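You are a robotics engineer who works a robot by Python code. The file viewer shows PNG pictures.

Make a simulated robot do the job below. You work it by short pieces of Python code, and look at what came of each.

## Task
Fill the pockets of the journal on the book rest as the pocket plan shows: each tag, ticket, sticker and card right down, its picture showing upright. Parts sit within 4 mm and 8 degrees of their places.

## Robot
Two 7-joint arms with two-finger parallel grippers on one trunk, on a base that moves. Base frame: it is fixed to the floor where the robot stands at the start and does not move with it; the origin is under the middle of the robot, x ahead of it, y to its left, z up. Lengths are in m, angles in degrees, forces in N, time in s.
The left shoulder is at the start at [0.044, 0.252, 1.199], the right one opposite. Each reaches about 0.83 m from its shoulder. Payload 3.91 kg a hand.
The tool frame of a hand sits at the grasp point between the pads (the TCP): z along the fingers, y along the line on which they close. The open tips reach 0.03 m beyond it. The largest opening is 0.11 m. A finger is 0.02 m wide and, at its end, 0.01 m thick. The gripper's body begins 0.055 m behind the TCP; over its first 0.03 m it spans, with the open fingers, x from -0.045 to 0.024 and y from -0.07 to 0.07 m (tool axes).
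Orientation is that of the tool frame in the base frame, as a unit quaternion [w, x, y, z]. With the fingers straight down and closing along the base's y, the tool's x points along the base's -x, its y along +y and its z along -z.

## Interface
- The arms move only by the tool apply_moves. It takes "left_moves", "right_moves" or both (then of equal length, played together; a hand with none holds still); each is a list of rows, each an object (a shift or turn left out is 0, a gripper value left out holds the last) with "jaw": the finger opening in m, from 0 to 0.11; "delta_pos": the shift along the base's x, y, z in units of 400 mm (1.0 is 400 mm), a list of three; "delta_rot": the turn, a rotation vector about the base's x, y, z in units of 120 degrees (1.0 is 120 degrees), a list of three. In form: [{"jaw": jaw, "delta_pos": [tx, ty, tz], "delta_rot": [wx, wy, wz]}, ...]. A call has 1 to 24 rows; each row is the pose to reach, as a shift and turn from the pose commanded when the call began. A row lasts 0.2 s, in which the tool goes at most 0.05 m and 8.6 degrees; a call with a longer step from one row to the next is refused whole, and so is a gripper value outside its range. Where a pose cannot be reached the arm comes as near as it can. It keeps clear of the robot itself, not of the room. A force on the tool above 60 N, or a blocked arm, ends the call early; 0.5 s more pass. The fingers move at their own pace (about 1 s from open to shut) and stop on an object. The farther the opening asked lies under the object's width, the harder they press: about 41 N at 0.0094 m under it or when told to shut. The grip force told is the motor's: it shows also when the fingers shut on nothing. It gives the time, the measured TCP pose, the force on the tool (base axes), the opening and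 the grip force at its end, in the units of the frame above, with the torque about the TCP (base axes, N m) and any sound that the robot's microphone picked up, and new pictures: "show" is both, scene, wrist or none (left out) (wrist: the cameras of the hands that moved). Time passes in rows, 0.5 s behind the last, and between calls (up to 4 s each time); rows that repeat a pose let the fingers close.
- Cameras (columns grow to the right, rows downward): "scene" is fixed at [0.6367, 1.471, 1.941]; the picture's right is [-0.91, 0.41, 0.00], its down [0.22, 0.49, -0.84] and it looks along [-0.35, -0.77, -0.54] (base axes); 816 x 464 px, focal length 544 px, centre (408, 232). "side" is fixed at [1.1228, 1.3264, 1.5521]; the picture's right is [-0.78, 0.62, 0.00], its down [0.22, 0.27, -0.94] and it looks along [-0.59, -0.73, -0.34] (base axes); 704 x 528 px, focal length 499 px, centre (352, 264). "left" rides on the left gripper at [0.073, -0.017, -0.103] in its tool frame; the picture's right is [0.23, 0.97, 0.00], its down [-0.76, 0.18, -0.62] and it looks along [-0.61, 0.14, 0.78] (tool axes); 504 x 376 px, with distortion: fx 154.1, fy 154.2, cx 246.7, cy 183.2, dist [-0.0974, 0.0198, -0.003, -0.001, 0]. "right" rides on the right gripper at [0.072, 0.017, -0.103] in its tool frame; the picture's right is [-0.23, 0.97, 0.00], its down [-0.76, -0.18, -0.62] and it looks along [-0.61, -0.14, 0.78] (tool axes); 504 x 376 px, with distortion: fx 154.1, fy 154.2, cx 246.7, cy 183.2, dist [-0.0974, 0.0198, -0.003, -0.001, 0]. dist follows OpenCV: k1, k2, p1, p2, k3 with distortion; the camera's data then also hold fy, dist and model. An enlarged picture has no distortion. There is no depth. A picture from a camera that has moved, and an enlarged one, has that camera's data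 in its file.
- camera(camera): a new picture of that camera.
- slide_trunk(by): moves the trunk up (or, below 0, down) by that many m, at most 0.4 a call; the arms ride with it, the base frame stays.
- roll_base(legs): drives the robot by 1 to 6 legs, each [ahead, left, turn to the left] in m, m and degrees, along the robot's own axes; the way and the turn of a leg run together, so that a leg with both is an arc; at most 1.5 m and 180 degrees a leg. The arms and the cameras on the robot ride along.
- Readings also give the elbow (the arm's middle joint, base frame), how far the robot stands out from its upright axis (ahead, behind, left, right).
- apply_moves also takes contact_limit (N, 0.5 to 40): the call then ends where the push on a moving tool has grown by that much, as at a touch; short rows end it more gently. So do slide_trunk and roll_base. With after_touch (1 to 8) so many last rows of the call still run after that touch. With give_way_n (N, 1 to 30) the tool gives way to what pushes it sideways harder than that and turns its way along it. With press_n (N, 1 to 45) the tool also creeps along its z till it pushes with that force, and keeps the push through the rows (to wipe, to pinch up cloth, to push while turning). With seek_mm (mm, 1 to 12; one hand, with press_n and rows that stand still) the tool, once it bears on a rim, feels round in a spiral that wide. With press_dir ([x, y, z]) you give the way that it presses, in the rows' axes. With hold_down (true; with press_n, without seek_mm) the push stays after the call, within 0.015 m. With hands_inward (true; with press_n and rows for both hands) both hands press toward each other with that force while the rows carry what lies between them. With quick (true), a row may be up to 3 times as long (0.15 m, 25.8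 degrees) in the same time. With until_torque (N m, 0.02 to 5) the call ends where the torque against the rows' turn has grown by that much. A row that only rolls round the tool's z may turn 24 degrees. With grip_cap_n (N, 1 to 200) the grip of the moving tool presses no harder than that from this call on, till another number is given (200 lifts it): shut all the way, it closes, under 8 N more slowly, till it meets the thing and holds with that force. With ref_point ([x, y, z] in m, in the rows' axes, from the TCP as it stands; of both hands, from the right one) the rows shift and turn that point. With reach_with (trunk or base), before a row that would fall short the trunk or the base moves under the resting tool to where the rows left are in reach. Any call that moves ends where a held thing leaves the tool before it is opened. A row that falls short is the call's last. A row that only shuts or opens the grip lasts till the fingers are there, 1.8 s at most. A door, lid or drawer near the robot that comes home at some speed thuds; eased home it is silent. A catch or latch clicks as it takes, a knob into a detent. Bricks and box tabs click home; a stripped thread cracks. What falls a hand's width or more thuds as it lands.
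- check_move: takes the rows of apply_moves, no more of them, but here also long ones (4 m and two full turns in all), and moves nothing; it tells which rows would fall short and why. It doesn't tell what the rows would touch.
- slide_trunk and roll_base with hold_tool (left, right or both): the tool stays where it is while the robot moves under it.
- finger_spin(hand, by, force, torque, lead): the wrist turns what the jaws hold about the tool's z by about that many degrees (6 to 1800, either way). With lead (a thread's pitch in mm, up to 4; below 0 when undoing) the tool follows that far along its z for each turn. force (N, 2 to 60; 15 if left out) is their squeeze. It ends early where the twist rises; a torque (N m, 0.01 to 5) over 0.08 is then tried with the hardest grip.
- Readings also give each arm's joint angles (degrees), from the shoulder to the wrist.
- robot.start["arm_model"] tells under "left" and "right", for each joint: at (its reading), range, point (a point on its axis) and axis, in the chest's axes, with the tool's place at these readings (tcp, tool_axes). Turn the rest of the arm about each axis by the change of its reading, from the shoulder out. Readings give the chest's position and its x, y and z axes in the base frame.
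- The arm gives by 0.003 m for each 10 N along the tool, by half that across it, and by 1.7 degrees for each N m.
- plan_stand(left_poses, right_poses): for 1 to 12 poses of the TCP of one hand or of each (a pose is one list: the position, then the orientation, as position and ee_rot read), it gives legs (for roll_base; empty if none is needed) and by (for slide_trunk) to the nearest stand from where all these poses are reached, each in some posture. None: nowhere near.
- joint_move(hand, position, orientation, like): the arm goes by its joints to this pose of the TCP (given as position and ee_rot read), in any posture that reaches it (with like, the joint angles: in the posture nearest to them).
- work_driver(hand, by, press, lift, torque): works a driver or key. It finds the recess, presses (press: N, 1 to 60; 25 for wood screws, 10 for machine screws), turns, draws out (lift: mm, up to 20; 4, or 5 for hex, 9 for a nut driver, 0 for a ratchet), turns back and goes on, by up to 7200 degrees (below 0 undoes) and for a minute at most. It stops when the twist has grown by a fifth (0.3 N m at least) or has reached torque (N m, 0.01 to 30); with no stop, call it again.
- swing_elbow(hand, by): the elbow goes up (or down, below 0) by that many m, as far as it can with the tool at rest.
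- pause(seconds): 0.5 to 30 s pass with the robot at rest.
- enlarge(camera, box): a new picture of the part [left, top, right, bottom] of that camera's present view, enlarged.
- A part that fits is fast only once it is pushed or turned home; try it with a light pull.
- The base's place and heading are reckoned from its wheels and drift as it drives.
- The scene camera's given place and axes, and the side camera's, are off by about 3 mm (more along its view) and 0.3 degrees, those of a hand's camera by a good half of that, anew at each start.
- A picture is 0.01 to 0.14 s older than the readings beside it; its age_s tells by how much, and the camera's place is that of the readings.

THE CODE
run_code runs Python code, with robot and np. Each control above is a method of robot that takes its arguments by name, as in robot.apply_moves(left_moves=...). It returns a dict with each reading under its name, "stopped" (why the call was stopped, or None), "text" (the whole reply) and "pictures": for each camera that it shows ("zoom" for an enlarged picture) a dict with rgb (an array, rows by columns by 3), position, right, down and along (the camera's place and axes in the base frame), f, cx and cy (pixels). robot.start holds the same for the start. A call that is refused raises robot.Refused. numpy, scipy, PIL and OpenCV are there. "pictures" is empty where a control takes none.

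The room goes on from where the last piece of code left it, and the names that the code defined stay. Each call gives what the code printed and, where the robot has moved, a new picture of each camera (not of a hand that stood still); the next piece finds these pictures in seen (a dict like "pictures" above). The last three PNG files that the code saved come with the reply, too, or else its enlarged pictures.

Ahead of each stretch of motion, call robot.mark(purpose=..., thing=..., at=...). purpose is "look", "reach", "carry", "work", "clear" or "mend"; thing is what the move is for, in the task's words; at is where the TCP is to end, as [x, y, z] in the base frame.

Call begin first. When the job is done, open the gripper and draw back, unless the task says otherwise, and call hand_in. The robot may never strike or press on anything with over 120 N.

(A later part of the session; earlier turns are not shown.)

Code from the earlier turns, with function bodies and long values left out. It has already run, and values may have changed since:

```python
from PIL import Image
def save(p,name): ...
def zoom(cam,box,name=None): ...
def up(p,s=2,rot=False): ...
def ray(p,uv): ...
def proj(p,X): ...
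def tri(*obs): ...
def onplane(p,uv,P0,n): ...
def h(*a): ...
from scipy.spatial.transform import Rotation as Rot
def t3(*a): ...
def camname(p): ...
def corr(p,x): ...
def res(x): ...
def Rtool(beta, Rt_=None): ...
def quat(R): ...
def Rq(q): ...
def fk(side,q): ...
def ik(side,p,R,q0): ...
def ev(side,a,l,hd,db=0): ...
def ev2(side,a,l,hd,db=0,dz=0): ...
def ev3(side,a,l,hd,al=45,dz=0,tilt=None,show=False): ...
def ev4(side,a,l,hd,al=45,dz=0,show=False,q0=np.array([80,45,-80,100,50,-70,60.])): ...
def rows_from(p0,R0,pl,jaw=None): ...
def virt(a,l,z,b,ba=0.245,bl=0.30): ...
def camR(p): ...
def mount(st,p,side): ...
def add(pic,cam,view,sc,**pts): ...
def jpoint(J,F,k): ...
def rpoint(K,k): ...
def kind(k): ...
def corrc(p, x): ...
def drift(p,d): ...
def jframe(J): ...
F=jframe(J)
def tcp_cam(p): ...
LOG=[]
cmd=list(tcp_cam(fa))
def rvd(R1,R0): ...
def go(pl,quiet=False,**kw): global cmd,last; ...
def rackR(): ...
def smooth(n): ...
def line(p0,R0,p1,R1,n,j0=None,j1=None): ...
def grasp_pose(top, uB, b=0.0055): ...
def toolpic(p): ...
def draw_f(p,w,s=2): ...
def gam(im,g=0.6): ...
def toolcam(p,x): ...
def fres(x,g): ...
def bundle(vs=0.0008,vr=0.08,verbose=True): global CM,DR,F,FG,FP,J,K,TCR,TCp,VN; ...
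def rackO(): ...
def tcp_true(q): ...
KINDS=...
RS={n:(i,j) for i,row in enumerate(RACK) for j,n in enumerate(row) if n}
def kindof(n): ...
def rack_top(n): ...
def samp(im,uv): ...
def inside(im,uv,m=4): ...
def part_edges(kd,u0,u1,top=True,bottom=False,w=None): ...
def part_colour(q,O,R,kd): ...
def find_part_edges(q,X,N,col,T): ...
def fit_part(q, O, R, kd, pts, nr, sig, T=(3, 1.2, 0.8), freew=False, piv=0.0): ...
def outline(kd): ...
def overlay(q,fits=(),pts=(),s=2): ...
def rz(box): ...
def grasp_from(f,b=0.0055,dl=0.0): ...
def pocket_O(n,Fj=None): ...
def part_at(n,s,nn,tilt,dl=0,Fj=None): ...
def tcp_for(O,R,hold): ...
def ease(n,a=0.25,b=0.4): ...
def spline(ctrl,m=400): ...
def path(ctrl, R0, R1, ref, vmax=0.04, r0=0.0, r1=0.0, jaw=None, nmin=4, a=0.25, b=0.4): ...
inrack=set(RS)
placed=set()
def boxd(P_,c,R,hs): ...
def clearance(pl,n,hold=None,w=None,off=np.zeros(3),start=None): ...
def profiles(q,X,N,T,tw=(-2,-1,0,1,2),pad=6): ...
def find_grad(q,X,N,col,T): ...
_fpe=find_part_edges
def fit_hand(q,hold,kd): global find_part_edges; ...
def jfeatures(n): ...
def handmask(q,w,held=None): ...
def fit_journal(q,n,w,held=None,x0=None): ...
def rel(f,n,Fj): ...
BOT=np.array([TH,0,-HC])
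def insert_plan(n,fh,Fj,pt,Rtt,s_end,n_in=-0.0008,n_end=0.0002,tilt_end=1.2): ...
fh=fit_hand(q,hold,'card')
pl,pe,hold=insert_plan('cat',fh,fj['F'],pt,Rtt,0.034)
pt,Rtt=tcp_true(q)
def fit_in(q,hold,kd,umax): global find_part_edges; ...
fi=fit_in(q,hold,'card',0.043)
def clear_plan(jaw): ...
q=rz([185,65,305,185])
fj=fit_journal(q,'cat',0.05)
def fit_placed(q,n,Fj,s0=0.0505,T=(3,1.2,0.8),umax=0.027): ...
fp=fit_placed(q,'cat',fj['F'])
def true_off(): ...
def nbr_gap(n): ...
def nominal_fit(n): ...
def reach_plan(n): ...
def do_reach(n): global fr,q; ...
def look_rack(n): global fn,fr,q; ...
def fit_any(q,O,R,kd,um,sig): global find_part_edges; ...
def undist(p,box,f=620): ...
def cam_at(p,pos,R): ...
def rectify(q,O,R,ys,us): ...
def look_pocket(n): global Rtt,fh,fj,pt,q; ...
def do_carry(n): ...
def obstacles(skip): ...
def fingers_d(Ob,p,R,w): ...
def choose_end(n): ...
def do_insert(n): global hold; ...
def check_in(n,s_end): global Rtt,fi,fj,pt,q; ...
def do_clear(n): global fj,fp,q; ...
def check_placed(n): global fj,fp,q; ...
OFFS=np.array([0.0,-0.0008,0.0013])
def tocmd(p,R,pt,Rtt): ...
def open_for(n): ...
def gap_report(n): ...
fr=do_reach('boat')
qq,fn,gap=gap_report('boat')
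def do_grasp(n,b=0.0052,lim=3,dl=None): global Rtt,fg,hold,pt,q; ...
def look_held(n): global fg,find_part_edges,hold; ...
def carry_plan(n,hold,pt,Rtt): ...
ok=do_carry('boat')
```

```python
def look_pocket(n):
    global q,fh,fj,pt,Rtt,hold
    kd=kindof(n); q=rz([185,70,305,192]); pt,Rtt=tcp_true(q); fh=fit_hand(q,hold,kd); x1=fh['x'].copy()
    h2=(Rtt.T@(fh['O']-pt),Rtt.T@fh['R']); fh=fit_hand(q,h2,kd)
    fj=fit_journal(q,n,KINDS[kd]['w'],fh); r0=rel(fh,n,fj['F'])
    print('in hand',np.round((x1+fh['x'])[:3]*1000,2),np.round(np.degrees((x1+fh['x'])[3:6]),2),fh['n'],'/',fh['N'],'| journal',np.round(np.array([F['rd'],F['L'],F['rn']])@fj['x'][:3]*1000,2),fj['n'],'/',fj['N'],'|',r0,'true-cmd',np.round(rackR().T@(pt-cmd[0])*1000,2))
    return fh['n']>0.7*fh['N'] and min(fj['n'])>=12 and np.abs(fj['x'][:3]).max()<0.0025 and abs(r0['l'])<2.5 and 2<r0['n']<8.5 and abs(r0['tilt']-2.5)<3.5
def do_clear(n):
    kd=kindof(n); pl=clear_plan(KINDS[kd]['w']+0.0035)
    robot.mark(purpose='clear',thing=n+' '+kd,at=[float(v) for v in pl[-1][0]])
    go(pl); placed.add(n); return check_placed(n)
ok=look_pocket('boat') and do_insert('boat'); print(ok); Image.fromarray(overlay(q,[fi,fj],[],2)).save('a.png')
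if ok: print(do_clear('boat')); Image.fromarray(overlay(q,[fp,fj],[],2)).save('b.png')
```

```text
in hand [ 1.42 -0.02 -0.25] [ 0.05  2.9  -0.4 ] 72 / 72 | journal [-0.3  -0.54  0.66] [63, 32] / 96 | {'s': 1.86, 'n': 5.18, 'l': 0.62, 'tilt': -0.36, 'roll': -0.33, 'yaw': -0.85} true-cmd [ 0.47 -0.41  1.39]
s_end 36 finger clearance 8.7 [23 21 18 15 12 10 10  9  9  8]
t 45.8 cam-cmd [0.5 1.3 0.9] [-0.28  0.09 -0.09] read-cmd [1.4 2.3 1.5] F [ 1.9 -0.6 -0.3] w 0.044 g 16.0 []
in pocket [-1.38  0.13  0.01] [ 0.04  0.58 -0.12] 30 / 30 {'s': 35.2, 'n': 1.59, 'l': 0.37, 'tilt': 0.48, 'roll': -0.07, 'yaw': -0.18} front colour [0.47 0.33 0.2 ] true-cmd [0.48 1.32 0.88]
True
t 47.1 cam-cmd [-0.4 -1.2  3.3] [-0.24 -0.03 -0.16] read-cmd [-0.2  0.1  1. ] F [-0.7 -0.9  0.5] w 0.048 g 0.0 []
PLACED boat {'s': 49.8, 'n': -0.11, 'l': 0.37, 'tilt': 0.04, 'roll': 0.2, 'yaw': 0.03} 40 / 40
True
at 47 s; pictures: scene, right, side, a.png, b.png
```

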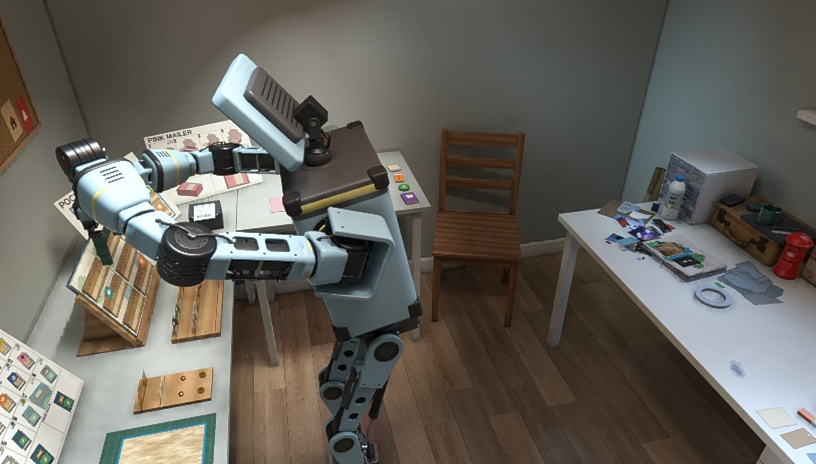

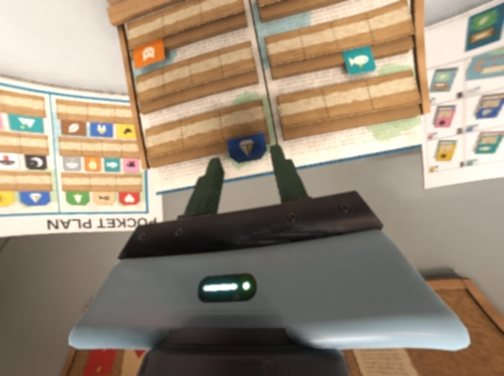

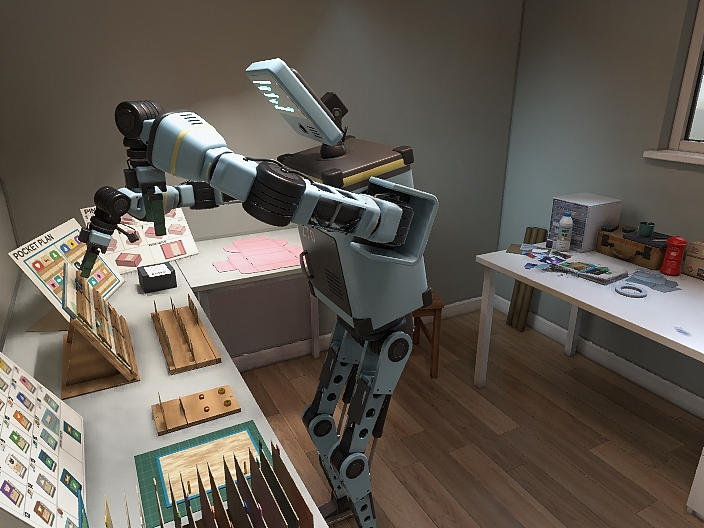

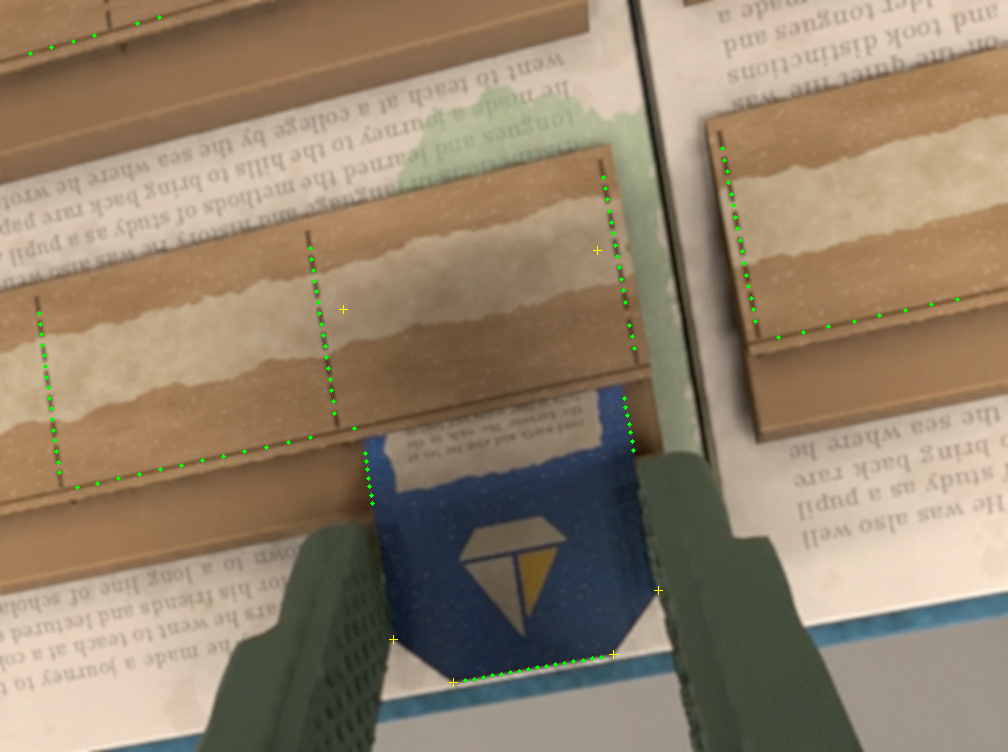

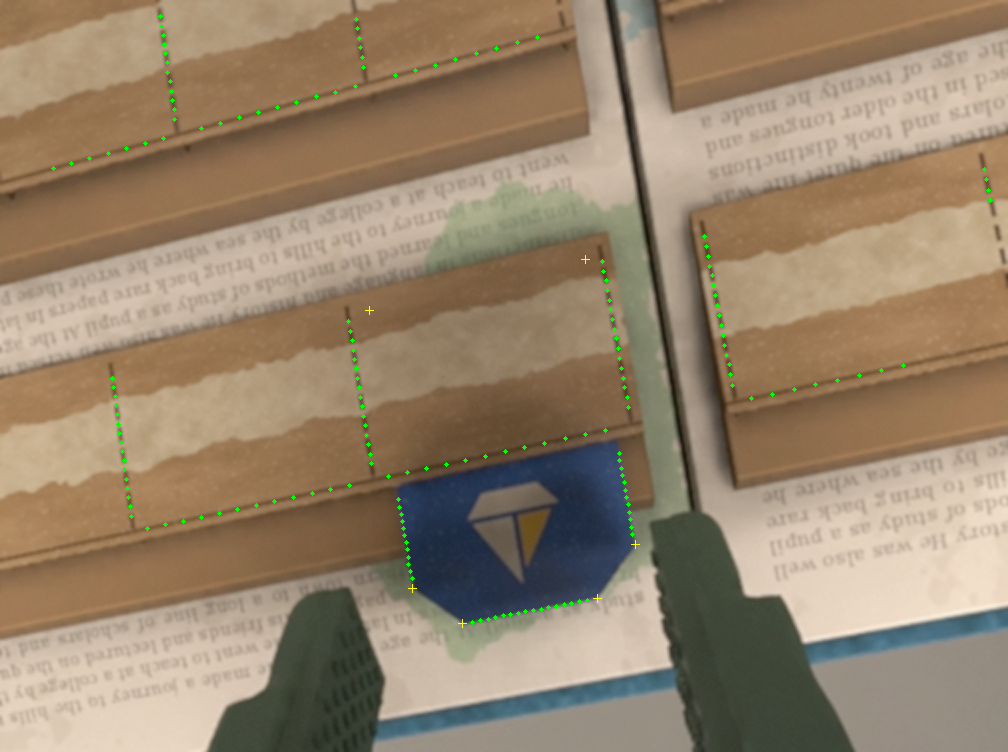

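```python
fr=do_reach('flower'); qq,fn,gap=gap_report('flower'); print(last['right_joint angles'])
Image.fromarray(overlay(q,[fr],[],2)).save('a.png')
```

```text
reach rows 13 clear [26 31 48 71 99 93 77 54 40 19  8  4  3]
t 50.1 cam-cmd [ 0.2 -1.7  3.1] [-0.1   0.13  0.18] read-cmd [0.8 1.3 1.6] F [ 0.3 -0.8  0.4] w 0.048 g 0.0 []
flower fit [-0.09 -1.39  0.63] [ 0.04  0.01 -0.15] 80 / 80 to go [ -0.27  -1.67 -18.64] true-cmd [ 0.17 -1.71  3.07]
neighbour house 78 / 80 own edge -24.18 neighbour edge -34.71 gap 10.53 finger -24.0 -34.0
[52.2, 74.5, -85.3, 135.1, 0.0, -60.5, 88.7]
at 50 s; pictures: scene, right, side, a.png
```

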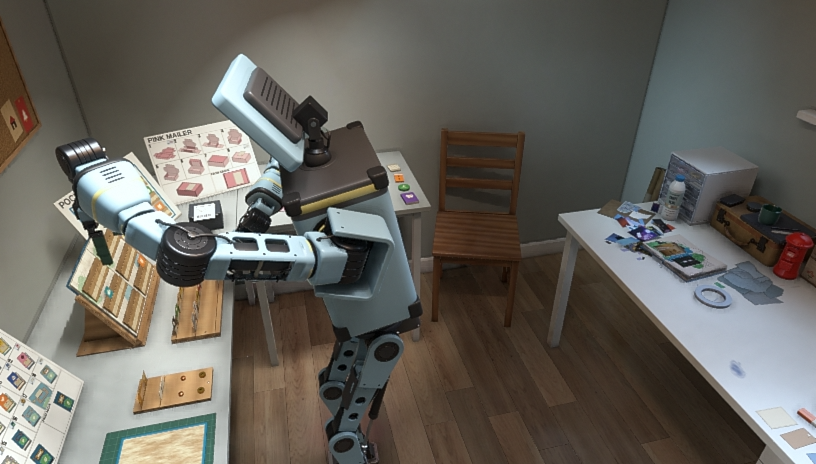

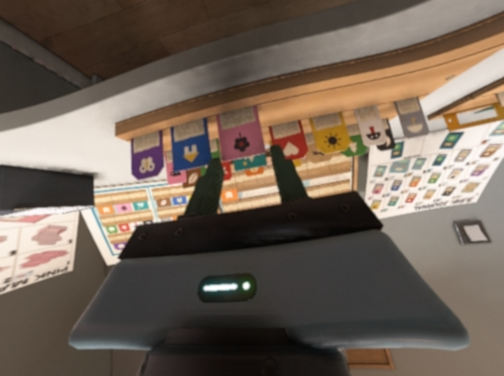

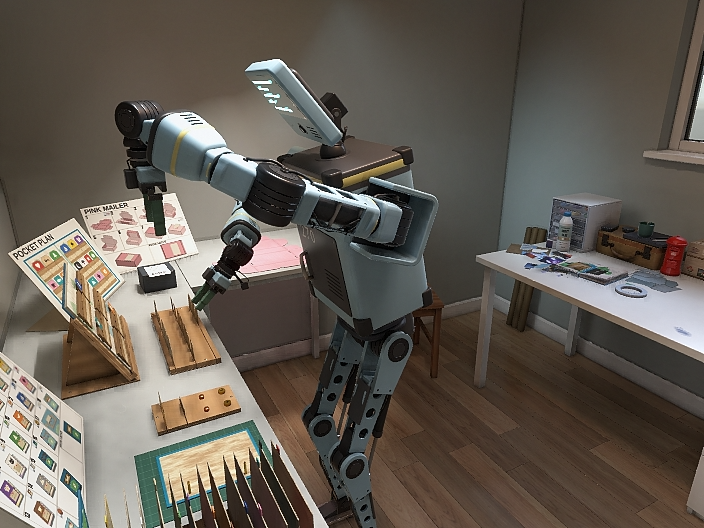

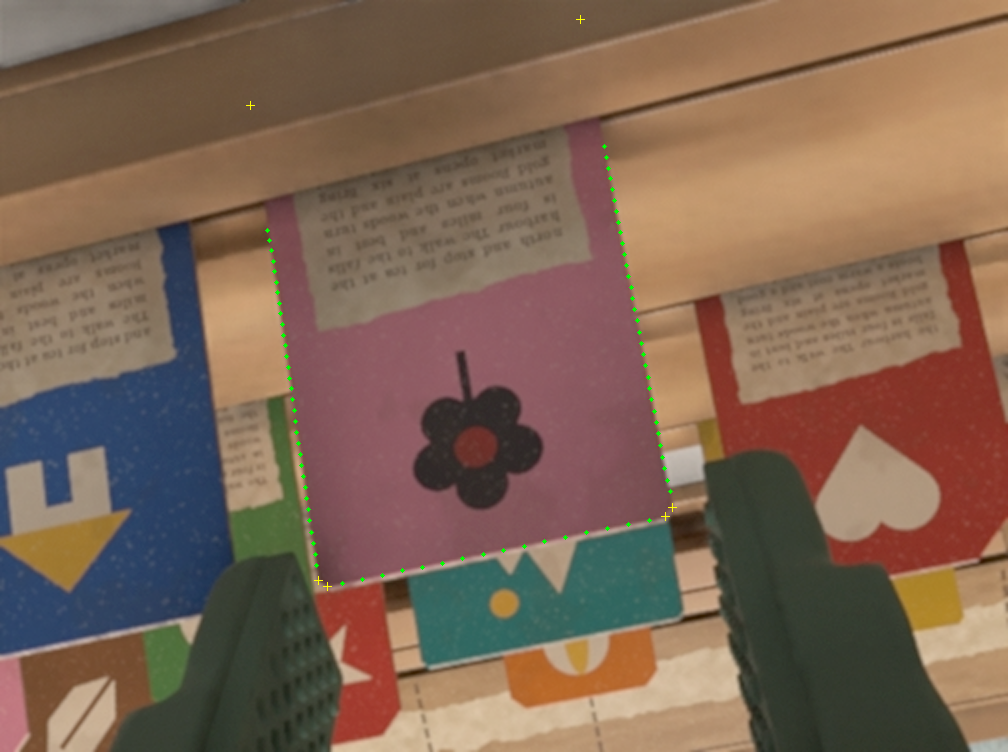

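```python
def do_grasp(n,b=0.0052,lim=3,dl=None):
    global q,hold,fg,pt,Rtt
    pt,Rtt=tcp_true(q); jaw,dl0=open_for(n); kd=kindof(n); Rk=rackR()
    if dl is None: dl=0.0002+((last['right_width']-KINDS[kd]['w'])/2-(0.0004 if kd=='tag' else 0.0005) if dl0 else 0)
    gp,gR=grasp_from(fr,b=b,dl=dl)
    now=Rk.T@(pt-cmd[0]); wgt=np.array([0.7,1.0,0.5]); off=wgt*now+(1-wgt)*np.array([-0.0003,-0.0007,0.0015])
    c1=gp-Rk@off; cR1=gR@Rtt.T@cmd[1]; cR1=Rot.from_rotvec(0.5*Rot.from_matrix(cR1@cmd[1].T).as_rotvec()).as_matrix()@cmd[1]
    d=c1-cmd[0]; Z=np.array([0,0,1.]); dh=d-d[2]*Z
    m=max(4,int(np.ceil(abs(d[2])/0.0048))+1); zs=np.linspace(0.06,1,m)
    pl=[(cmd[0]+dh+z*d[2]*Z,cR1,jaw) for z in zs]+[(c1,cR1,KINDS[kd]['w']-0.005)]
    robot.mark(purpose='reach',thing=n+' '+kd,at=[float(v) for v in gp])
    r=go(pl,contact_limit=lim)
    q=rz([195,105,295,195]); pt,Rtt=tcp_true(q)
    if r['stopped']: return False
    return look_held(n)
def tocmd(p,R,pt,Rtt):
    Rk=rackR(); eps=Rk.T@fj['x'][:3]; now=Rk.T@(pt-cmd[0])-eps; off=eps+0.75*now+0.25*np.array([0.0003,-0.0003,0.0012])
    return p-Rk@off,R@Rtt.T@cmd[1]
def pic(name,fits): Image.fromarray(overlay(q,fits,[],2)).save(name)
ok=do_grasp('flower'); print(ok); pic('a.png',[fg] if ok else [])
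if ok: ok=do_carry('flower'); print(ok); pic('b.png',[fh,fj])
```

```text
STOPPED clock: 51.4
left_position: [0.8174, 0.288, 1.291]
left_ee_rot: [0.0, 0.085, 0.996, 0.0]
left_contact_force: [0.0, -0.2, -0.2]
left_wrist_torque: [-0.01, -0.04, 0.02]
left_width: 0.1097
left_gripper_force: 0.2
left_joint angles: [120.9, 18.8, -77.0, 68.2, -79.4, 113.8, -126.2]
left_elbow: [0.6679, 0.5259, 1.3513]
right_position: [0.5929, -0.1152, 0.8909]
right_ee_rot: [0.383, 0.081, 0.919, -0.034]
right_contact_force: [0.7, 0.7, -0.6]
right_wrist_torque: [-0.02, -0.01, 0.0]
right_width: 0.048
right_gripper_force: 0.1
right_joint angles: [51.0, 73.8, -85.2, 134.3, -2.0, -60.8, 89.9]
right_elbow: [0.2901, -0.3197, 1.151]
right joints allow a turn about the tool's z of: [90.0, -280.0]
trunk travel left (down, up): [-0.494, 0.02]
robot x, y, heading: [0.2919, 0.2535, -9.7]
stands out: [0.566, 0.28, 0.407, 0.63]
chest position: [0.2908, 0.2517, 1.2467]
chest axes: [[0.9638, -0.1651, -0.2093], [0.1688, 0.9856, -0.0001], [0.2063, -0.0353, 0.9779]]
stopped in row 4 (right hand): the force on the tool changed by as much as was asked; the commanded pose now lies on the row's line, as far along as the tool got
t 51.4 cam-cmd [0. 0. 0.] [0. 0. 0.] read-cmd [-0.4  2.4  0.4] F [ 0.6  0.8 -0.6] w 0.048 g 0.1 []
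False
at 51 s; pictures: scene, right, side, a.png
```

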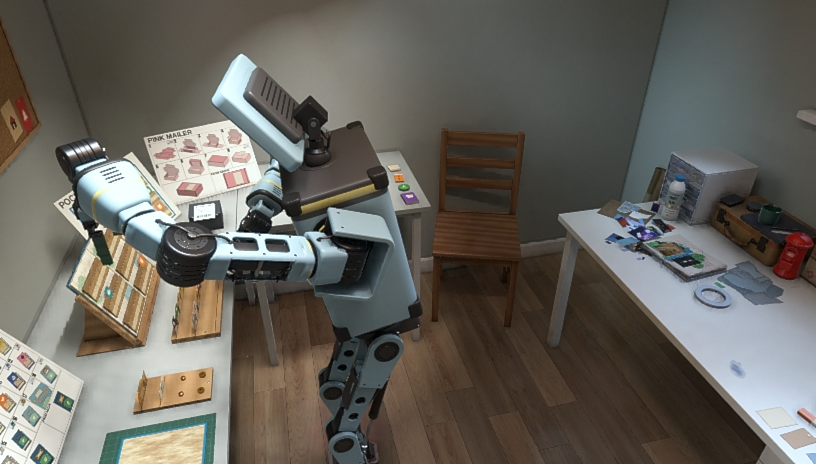

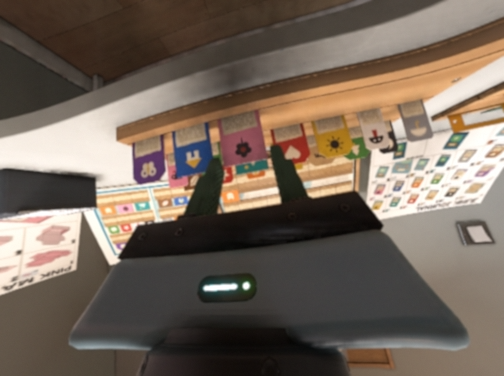

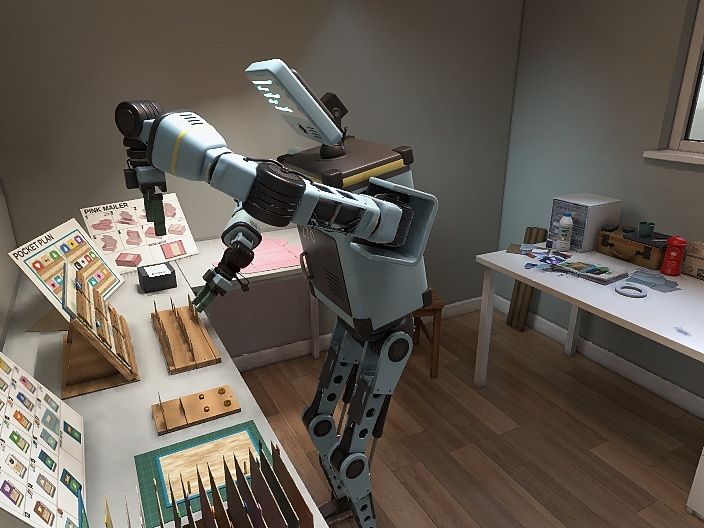

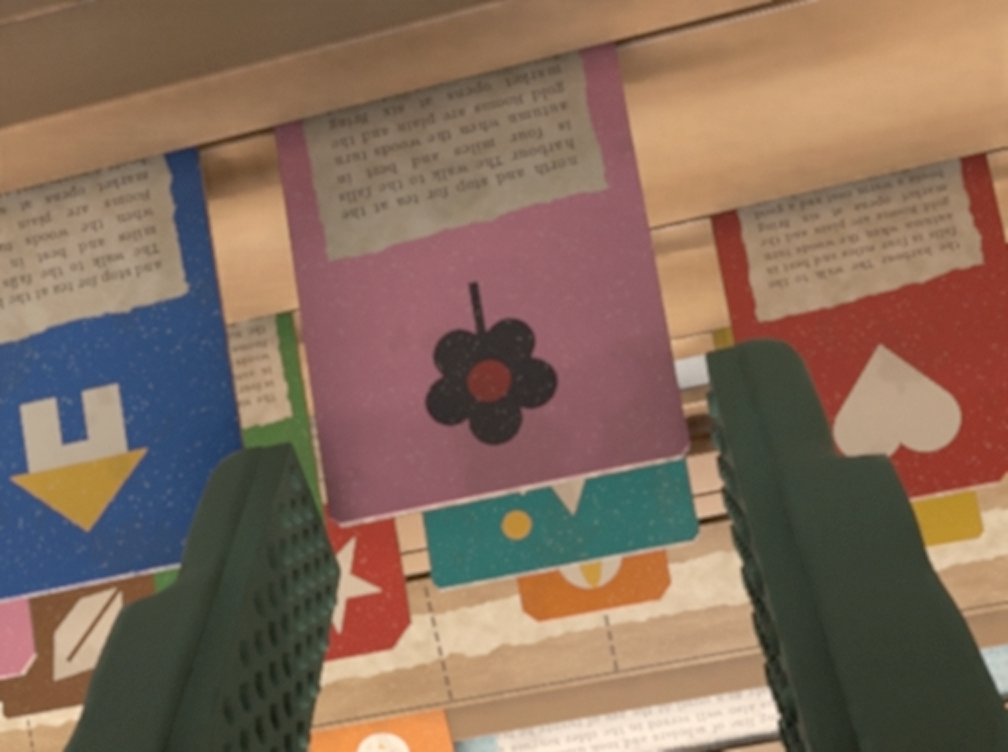

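```python
cmd[0]=cmd[0]-rackR()@np.array([0,-0.0008,0.0013])
fr=look_rack('flower'); qq,fn,gap=gap_report('flower')
print('neighbour fit',np.round(fn['x'][:3]*1000,2),np.round(np.degrees(fn['x'][3:6]),2))
pt,Rtt=tcp_true(q); print('neighbour top in tool',Rtt.T@(fn['O']-pt)*1000,'own',Rtt.T@(fr['O']-pt)*1000)
z=rz([203,148,233,172]); w=last['right_width']
Image.fromarray(overlay(z,[],[fn['O']+fn['R']@np.array([0,0.0225,0]),fr['O']+fr['R']@np.array([0,-0.0225,0])]+[pt+Rtt@np.array([x,-w/2-y,0.03]) for x in(0.01,-0.002,-0.01) for y in(0,0.01)],2)).save('a.png')
zoom('side',[185,285,215,315],'b.png'); zoom('left',[85,0,135,40],'c.png');
```

```text
flower fit [ 0.37 -1.56 -0.3 ] [-0.02  0.05 -0.19] 80 / 80 to go [  0.17  -1.24 -12.53] true-cmd [ 0.  -0.8  1.3]
neighbour house 70 / 80 own edge -23.74 neighbour edge -34.08 gap 10.34 finger -24.0 -34.0
neighbour fit [2.38 0.76 0.3 ] [-0.12  2.8  -0.  ]
neighbour top in tool [ -3.8599 -56.4881  30.2401] own [-1.946  -1.1533 28.6358]
at 51 s; pictures: a.png, b.png, c.png
```

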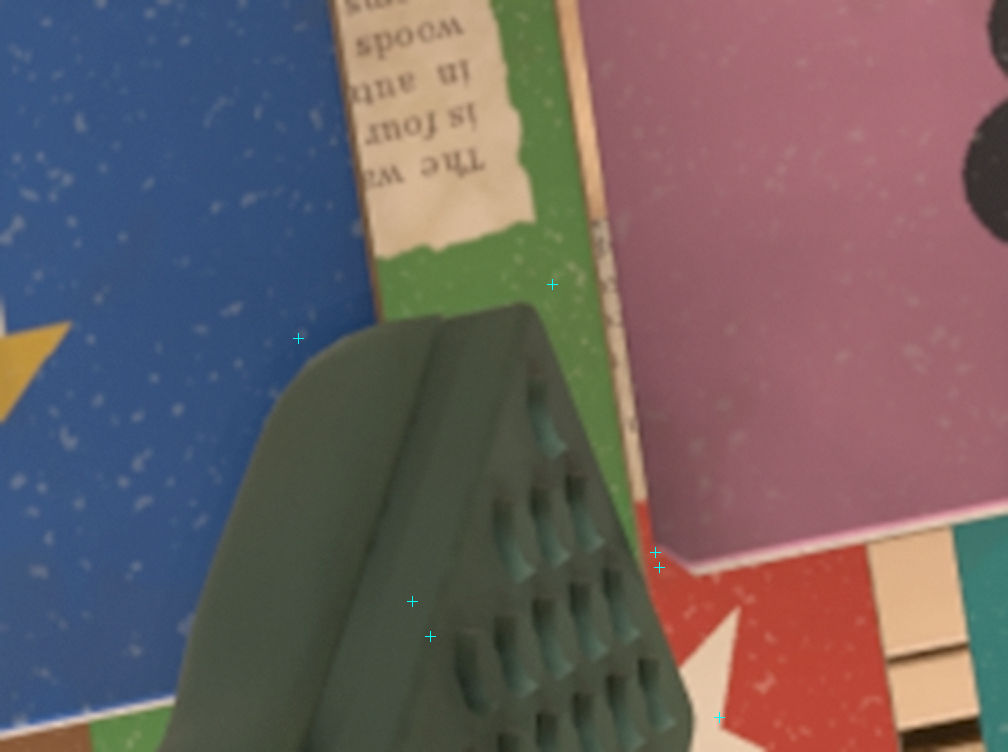

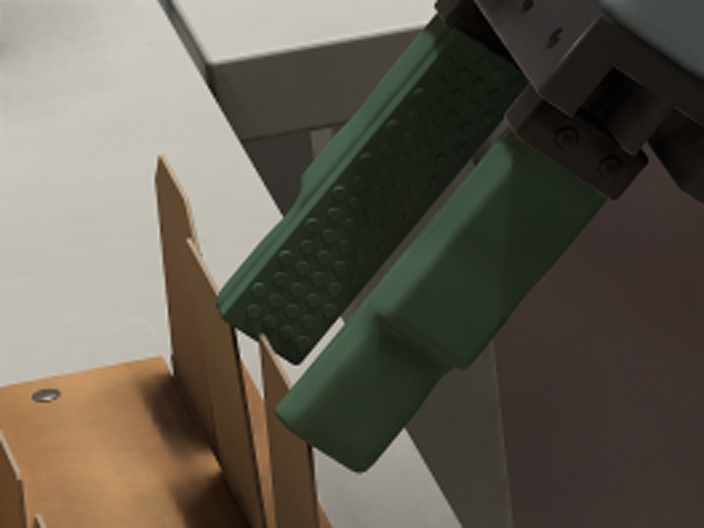

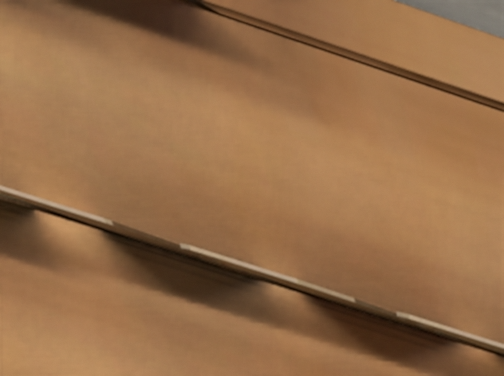

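```python
pt,Rtt=tcp_true(q); gp,gR=grasp_from(fr,b=0.0055); Rk=rackR(); d=Rk.T@(gp-pt); print(d*1000)
pl=[(cmd[0]+Rk@np.array([d[0]*t,l,z]),cmd[1],0.0485) for t,l,z in[(0,0.0008,-0.0002),(0.2,0.0014,-0.001),(0.5,0.0014,-0.004),(1,0.0012,-0.008),(1,0.001,d[2]+0.0003)]]
pl.append((pl[-1][0],cmd[1],0.040))
robot.mark(purpose='mend',thing='flower card',at=[float(v) for v in gp])
r=go(pl,contact_limit=4)
q=rz([195,105,295,195]); pt,Rtt=tcp_true(q)
ok=r['stopped'] is None and look_held('flower'); print(ok); pic('a.png',[fg] if ok else [])
zoom('side',[180,280,220,320],'b.png');
```

```text
[  0.1661  -1.2439 -12.5289]
t 53.3 cam-cmd [-0.5  1.1  1.9] [0.1  0.12 0.18] read-cmd [0.7 2.2 1. ] F [-0.4  0.5  0.5] w 0.0441 g 15.8 []
held: fit [-0.94  0.04  0.37] [ 0.25  0.21 -0.08] 46 / 46 short by [-0.48 -0.1  -0.6 ] true-cmd [-0.5   1.11  1.94] part moved sideways 4.01
True
at 53 s; pictures: scene, right, side, a.png, b.png
```

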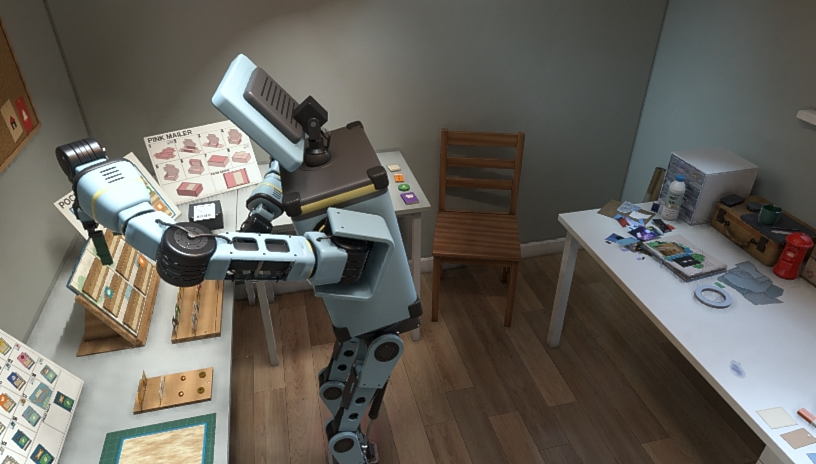

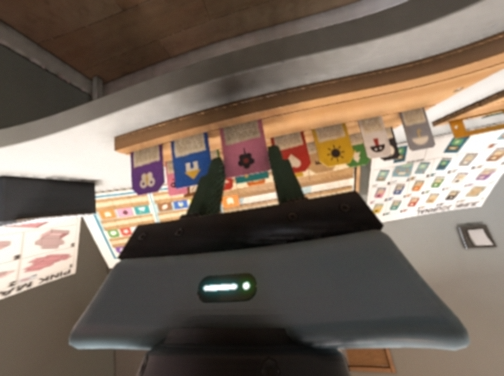

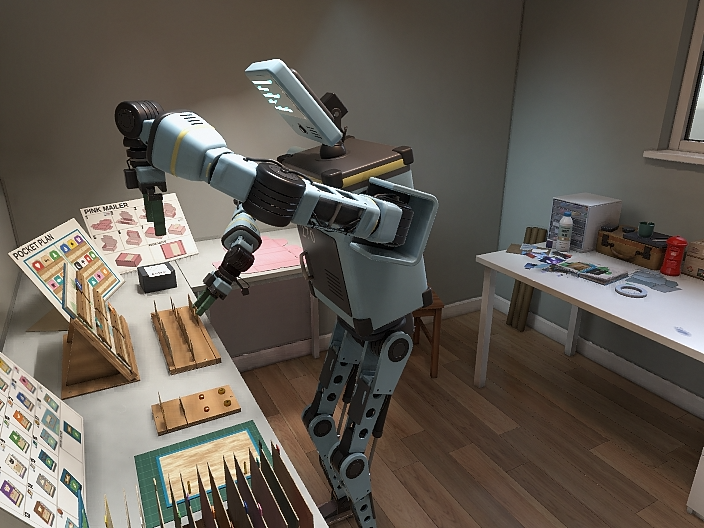

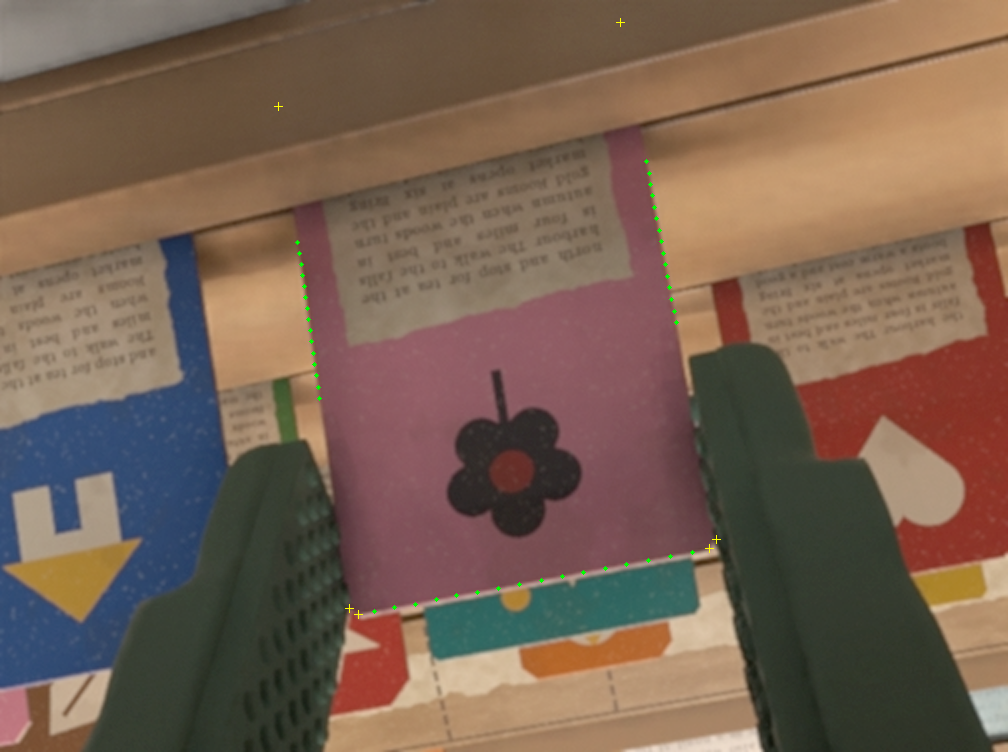

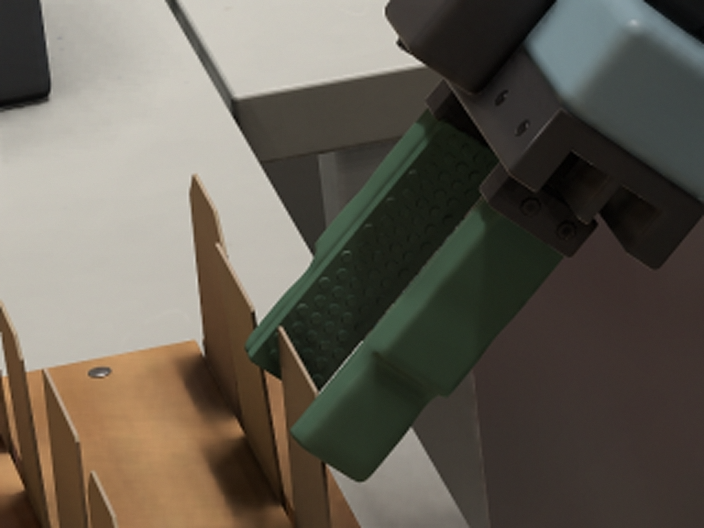

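```python
Rk=rackR(); c_prev=Rk.T@LOG[-3][1][0]; c_now=Rk.T@cmd[0]; want=c_prev+np.array([-0.00043+0.000166,-0.00047+0.001,0]); print((want-c_now)*1000)
c_now[:2]=want[:2]; cmd[0]=Rk@c_now
print(Rk.T@rvd(cmd[1],LOG[-3][1][1]))
def go(pl,quiet=False,**kw):
    global cmd,last
    rows=rows_from(cmd[0],cmd[1],pl); c0=cmd
    r=robot.apply_moves(right_moves=rows,show='wrist',**kw); last=r
    pc,Rc=tcp_cam(r['pictures']['right']); Rk=rackR()
    if r['stopped'] is None: cmd=[np.array(pl[-1][0]),np.array(pl[-1][1])]
    else:
        print('STOPPED',r['stopped']); ps=[c0[0]]+[p[0] for p in pl]; Rs=[c0[1]]+[p[1] for p in pl]; e=pc-Rk@OFFS
        cand=[(np.linalg.norm(ps[i]+t*(ps[i+1]-ps[i])-e),i,t) for i in range(len(pl)) for t in np.linspace(0,1,21)]; _,i,t=min(cand)
        cmd=[ps[i]+t*(ps[i+1]-ps[i]),Rs[i+1]]
    LOG.append((r,[c.copy() for c in cmd]))
    extra=[l for l in r['text'].split('\n') if any(k in l.lower() for k in('sound','heard','thud','short','click','left the'))]
    print('t',r['clock'],'cam-cmd',np.round(Rk.T@(pc-cmd[0])*1000,1),np.round(Rk.T@rvd(Rc,cmd[1]),2),'F',np.round(Rk.T@np.array(r['right_contact_force']),1),'w',r['right_width'],'g',r['right_gripper_force'],extra or '')
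    return r
ok=do_carry('flower'); print(ok); pic('a.png',[fh,fj])
if ok: ok=do_insert('flower'); print(ok); pic('b.png',[fi,fj])
if ok: print(do_clear('flower')); pic('c.png',[fp,fj])
```

```text
[-0.6381  1.0551 17.4885]
[-0.3044 -0.3809 -0.349 ]
carry rows 14 fingers [ 4  4  7 24 53 74 78 78 76 47 26 14  9  8] part [13 14 15 16 20 27 32 31 45 41 23 10  6  5]
t 56.3 cam-cmd [ 0.5 -1.3  2.3] [ 0.37  0.12 -0.07] F [-0.6 -0.6 -0.5] w 0.0441 g 15.9 
in hand [-1.2   0.21 -0.01] [-0.48  0.3  -0.19] 58 / 80 | journal [ 1.    0.19 -0.03] [90, 44] / 138 | {'s': -0.53, 'n': 6.42, 'l': -0.7, 'tilt': 2.3, 'roll': -0.29, 'yaw': -0.2} true-cmd [ 0.49 -1.32  2.31]
True
s_end 31 finger clearance 1.5 [6 4 1 1 1 1 1 1 1]
STOPPED stopped in row 9 (right hand): the force on the tool changed by as much as was asked; the commanded pose now lies on the row's line, as far along as the tool got
t 58.6 cam-cmd [-0.8 -1.1  1.7] [ 0.06 -0.11 -0.07] F [-2.4 -0.2  0.2] w 0.0441 g 16.8 
in pocket [-0.41 -0.11  0.01] [ 0.17  0.71 -0.16] 40 / 44 {'s': 25.81, 'n': 1.2, 'l': 0.71, 'tilt': 0.96, 'roll': -0.1, 'yaw': -0.25} front colour [0.49 0.32 0.19] true-cmd [-0.76 -1.13  1.65]
False
at 59 s; pictures: scene, right, side, a.png, b.png
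```

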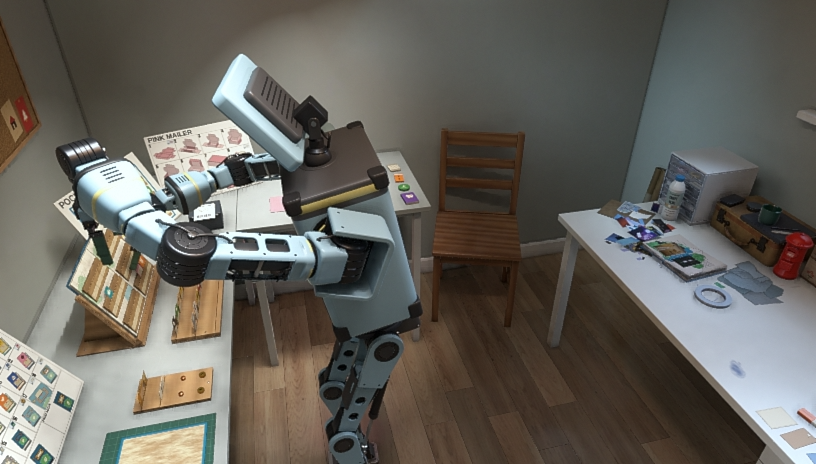

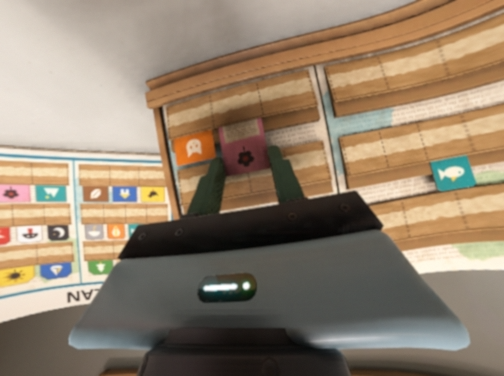

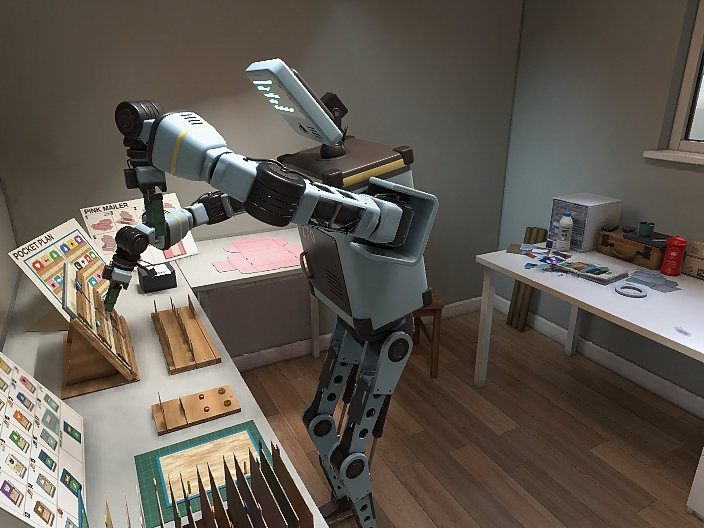

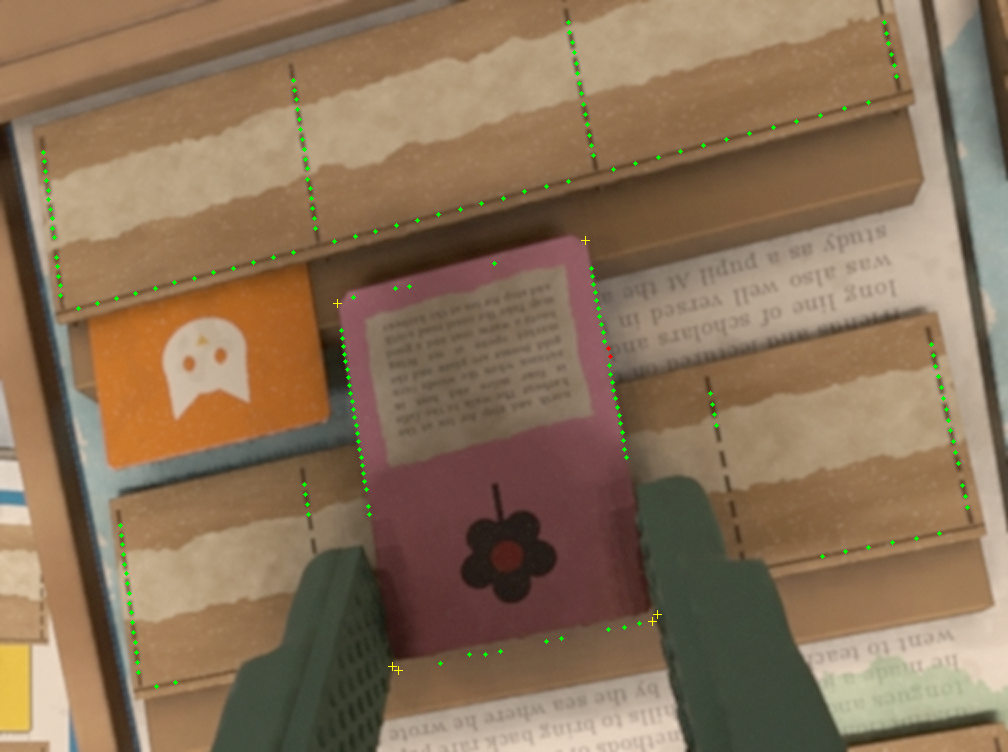

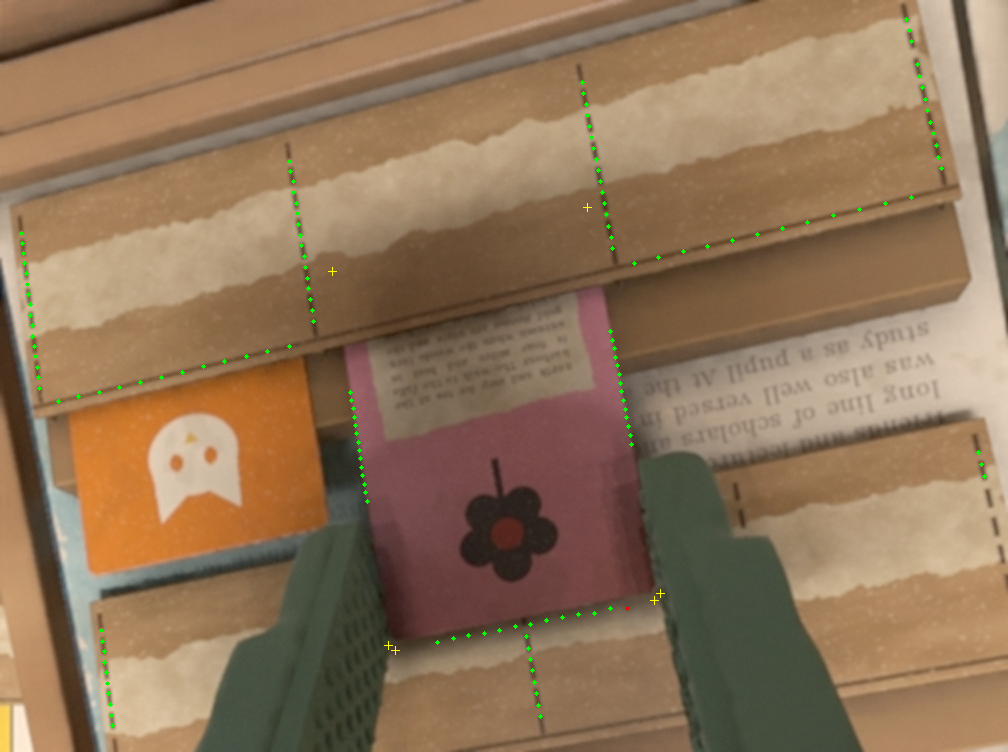

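```python
print(do_clear('flower')); pic('c.png',[fp,fj])
```

```text
t 60.0 cam-cmd [-0.4  0.2  4.3] [ 0.24  0.23 -0.02] F [-0.3 -0.2  0.4] w 0.0479 g 0.0 
PLACED flower {'s': 49.33, 'n': 0.7, 'l': -0.75, 'tilt': -0.03, 'roll': -0.01, 'yaw': -0.02} 50 / 50
True
at 60 s; pictures: scene, right, side, c.png
```

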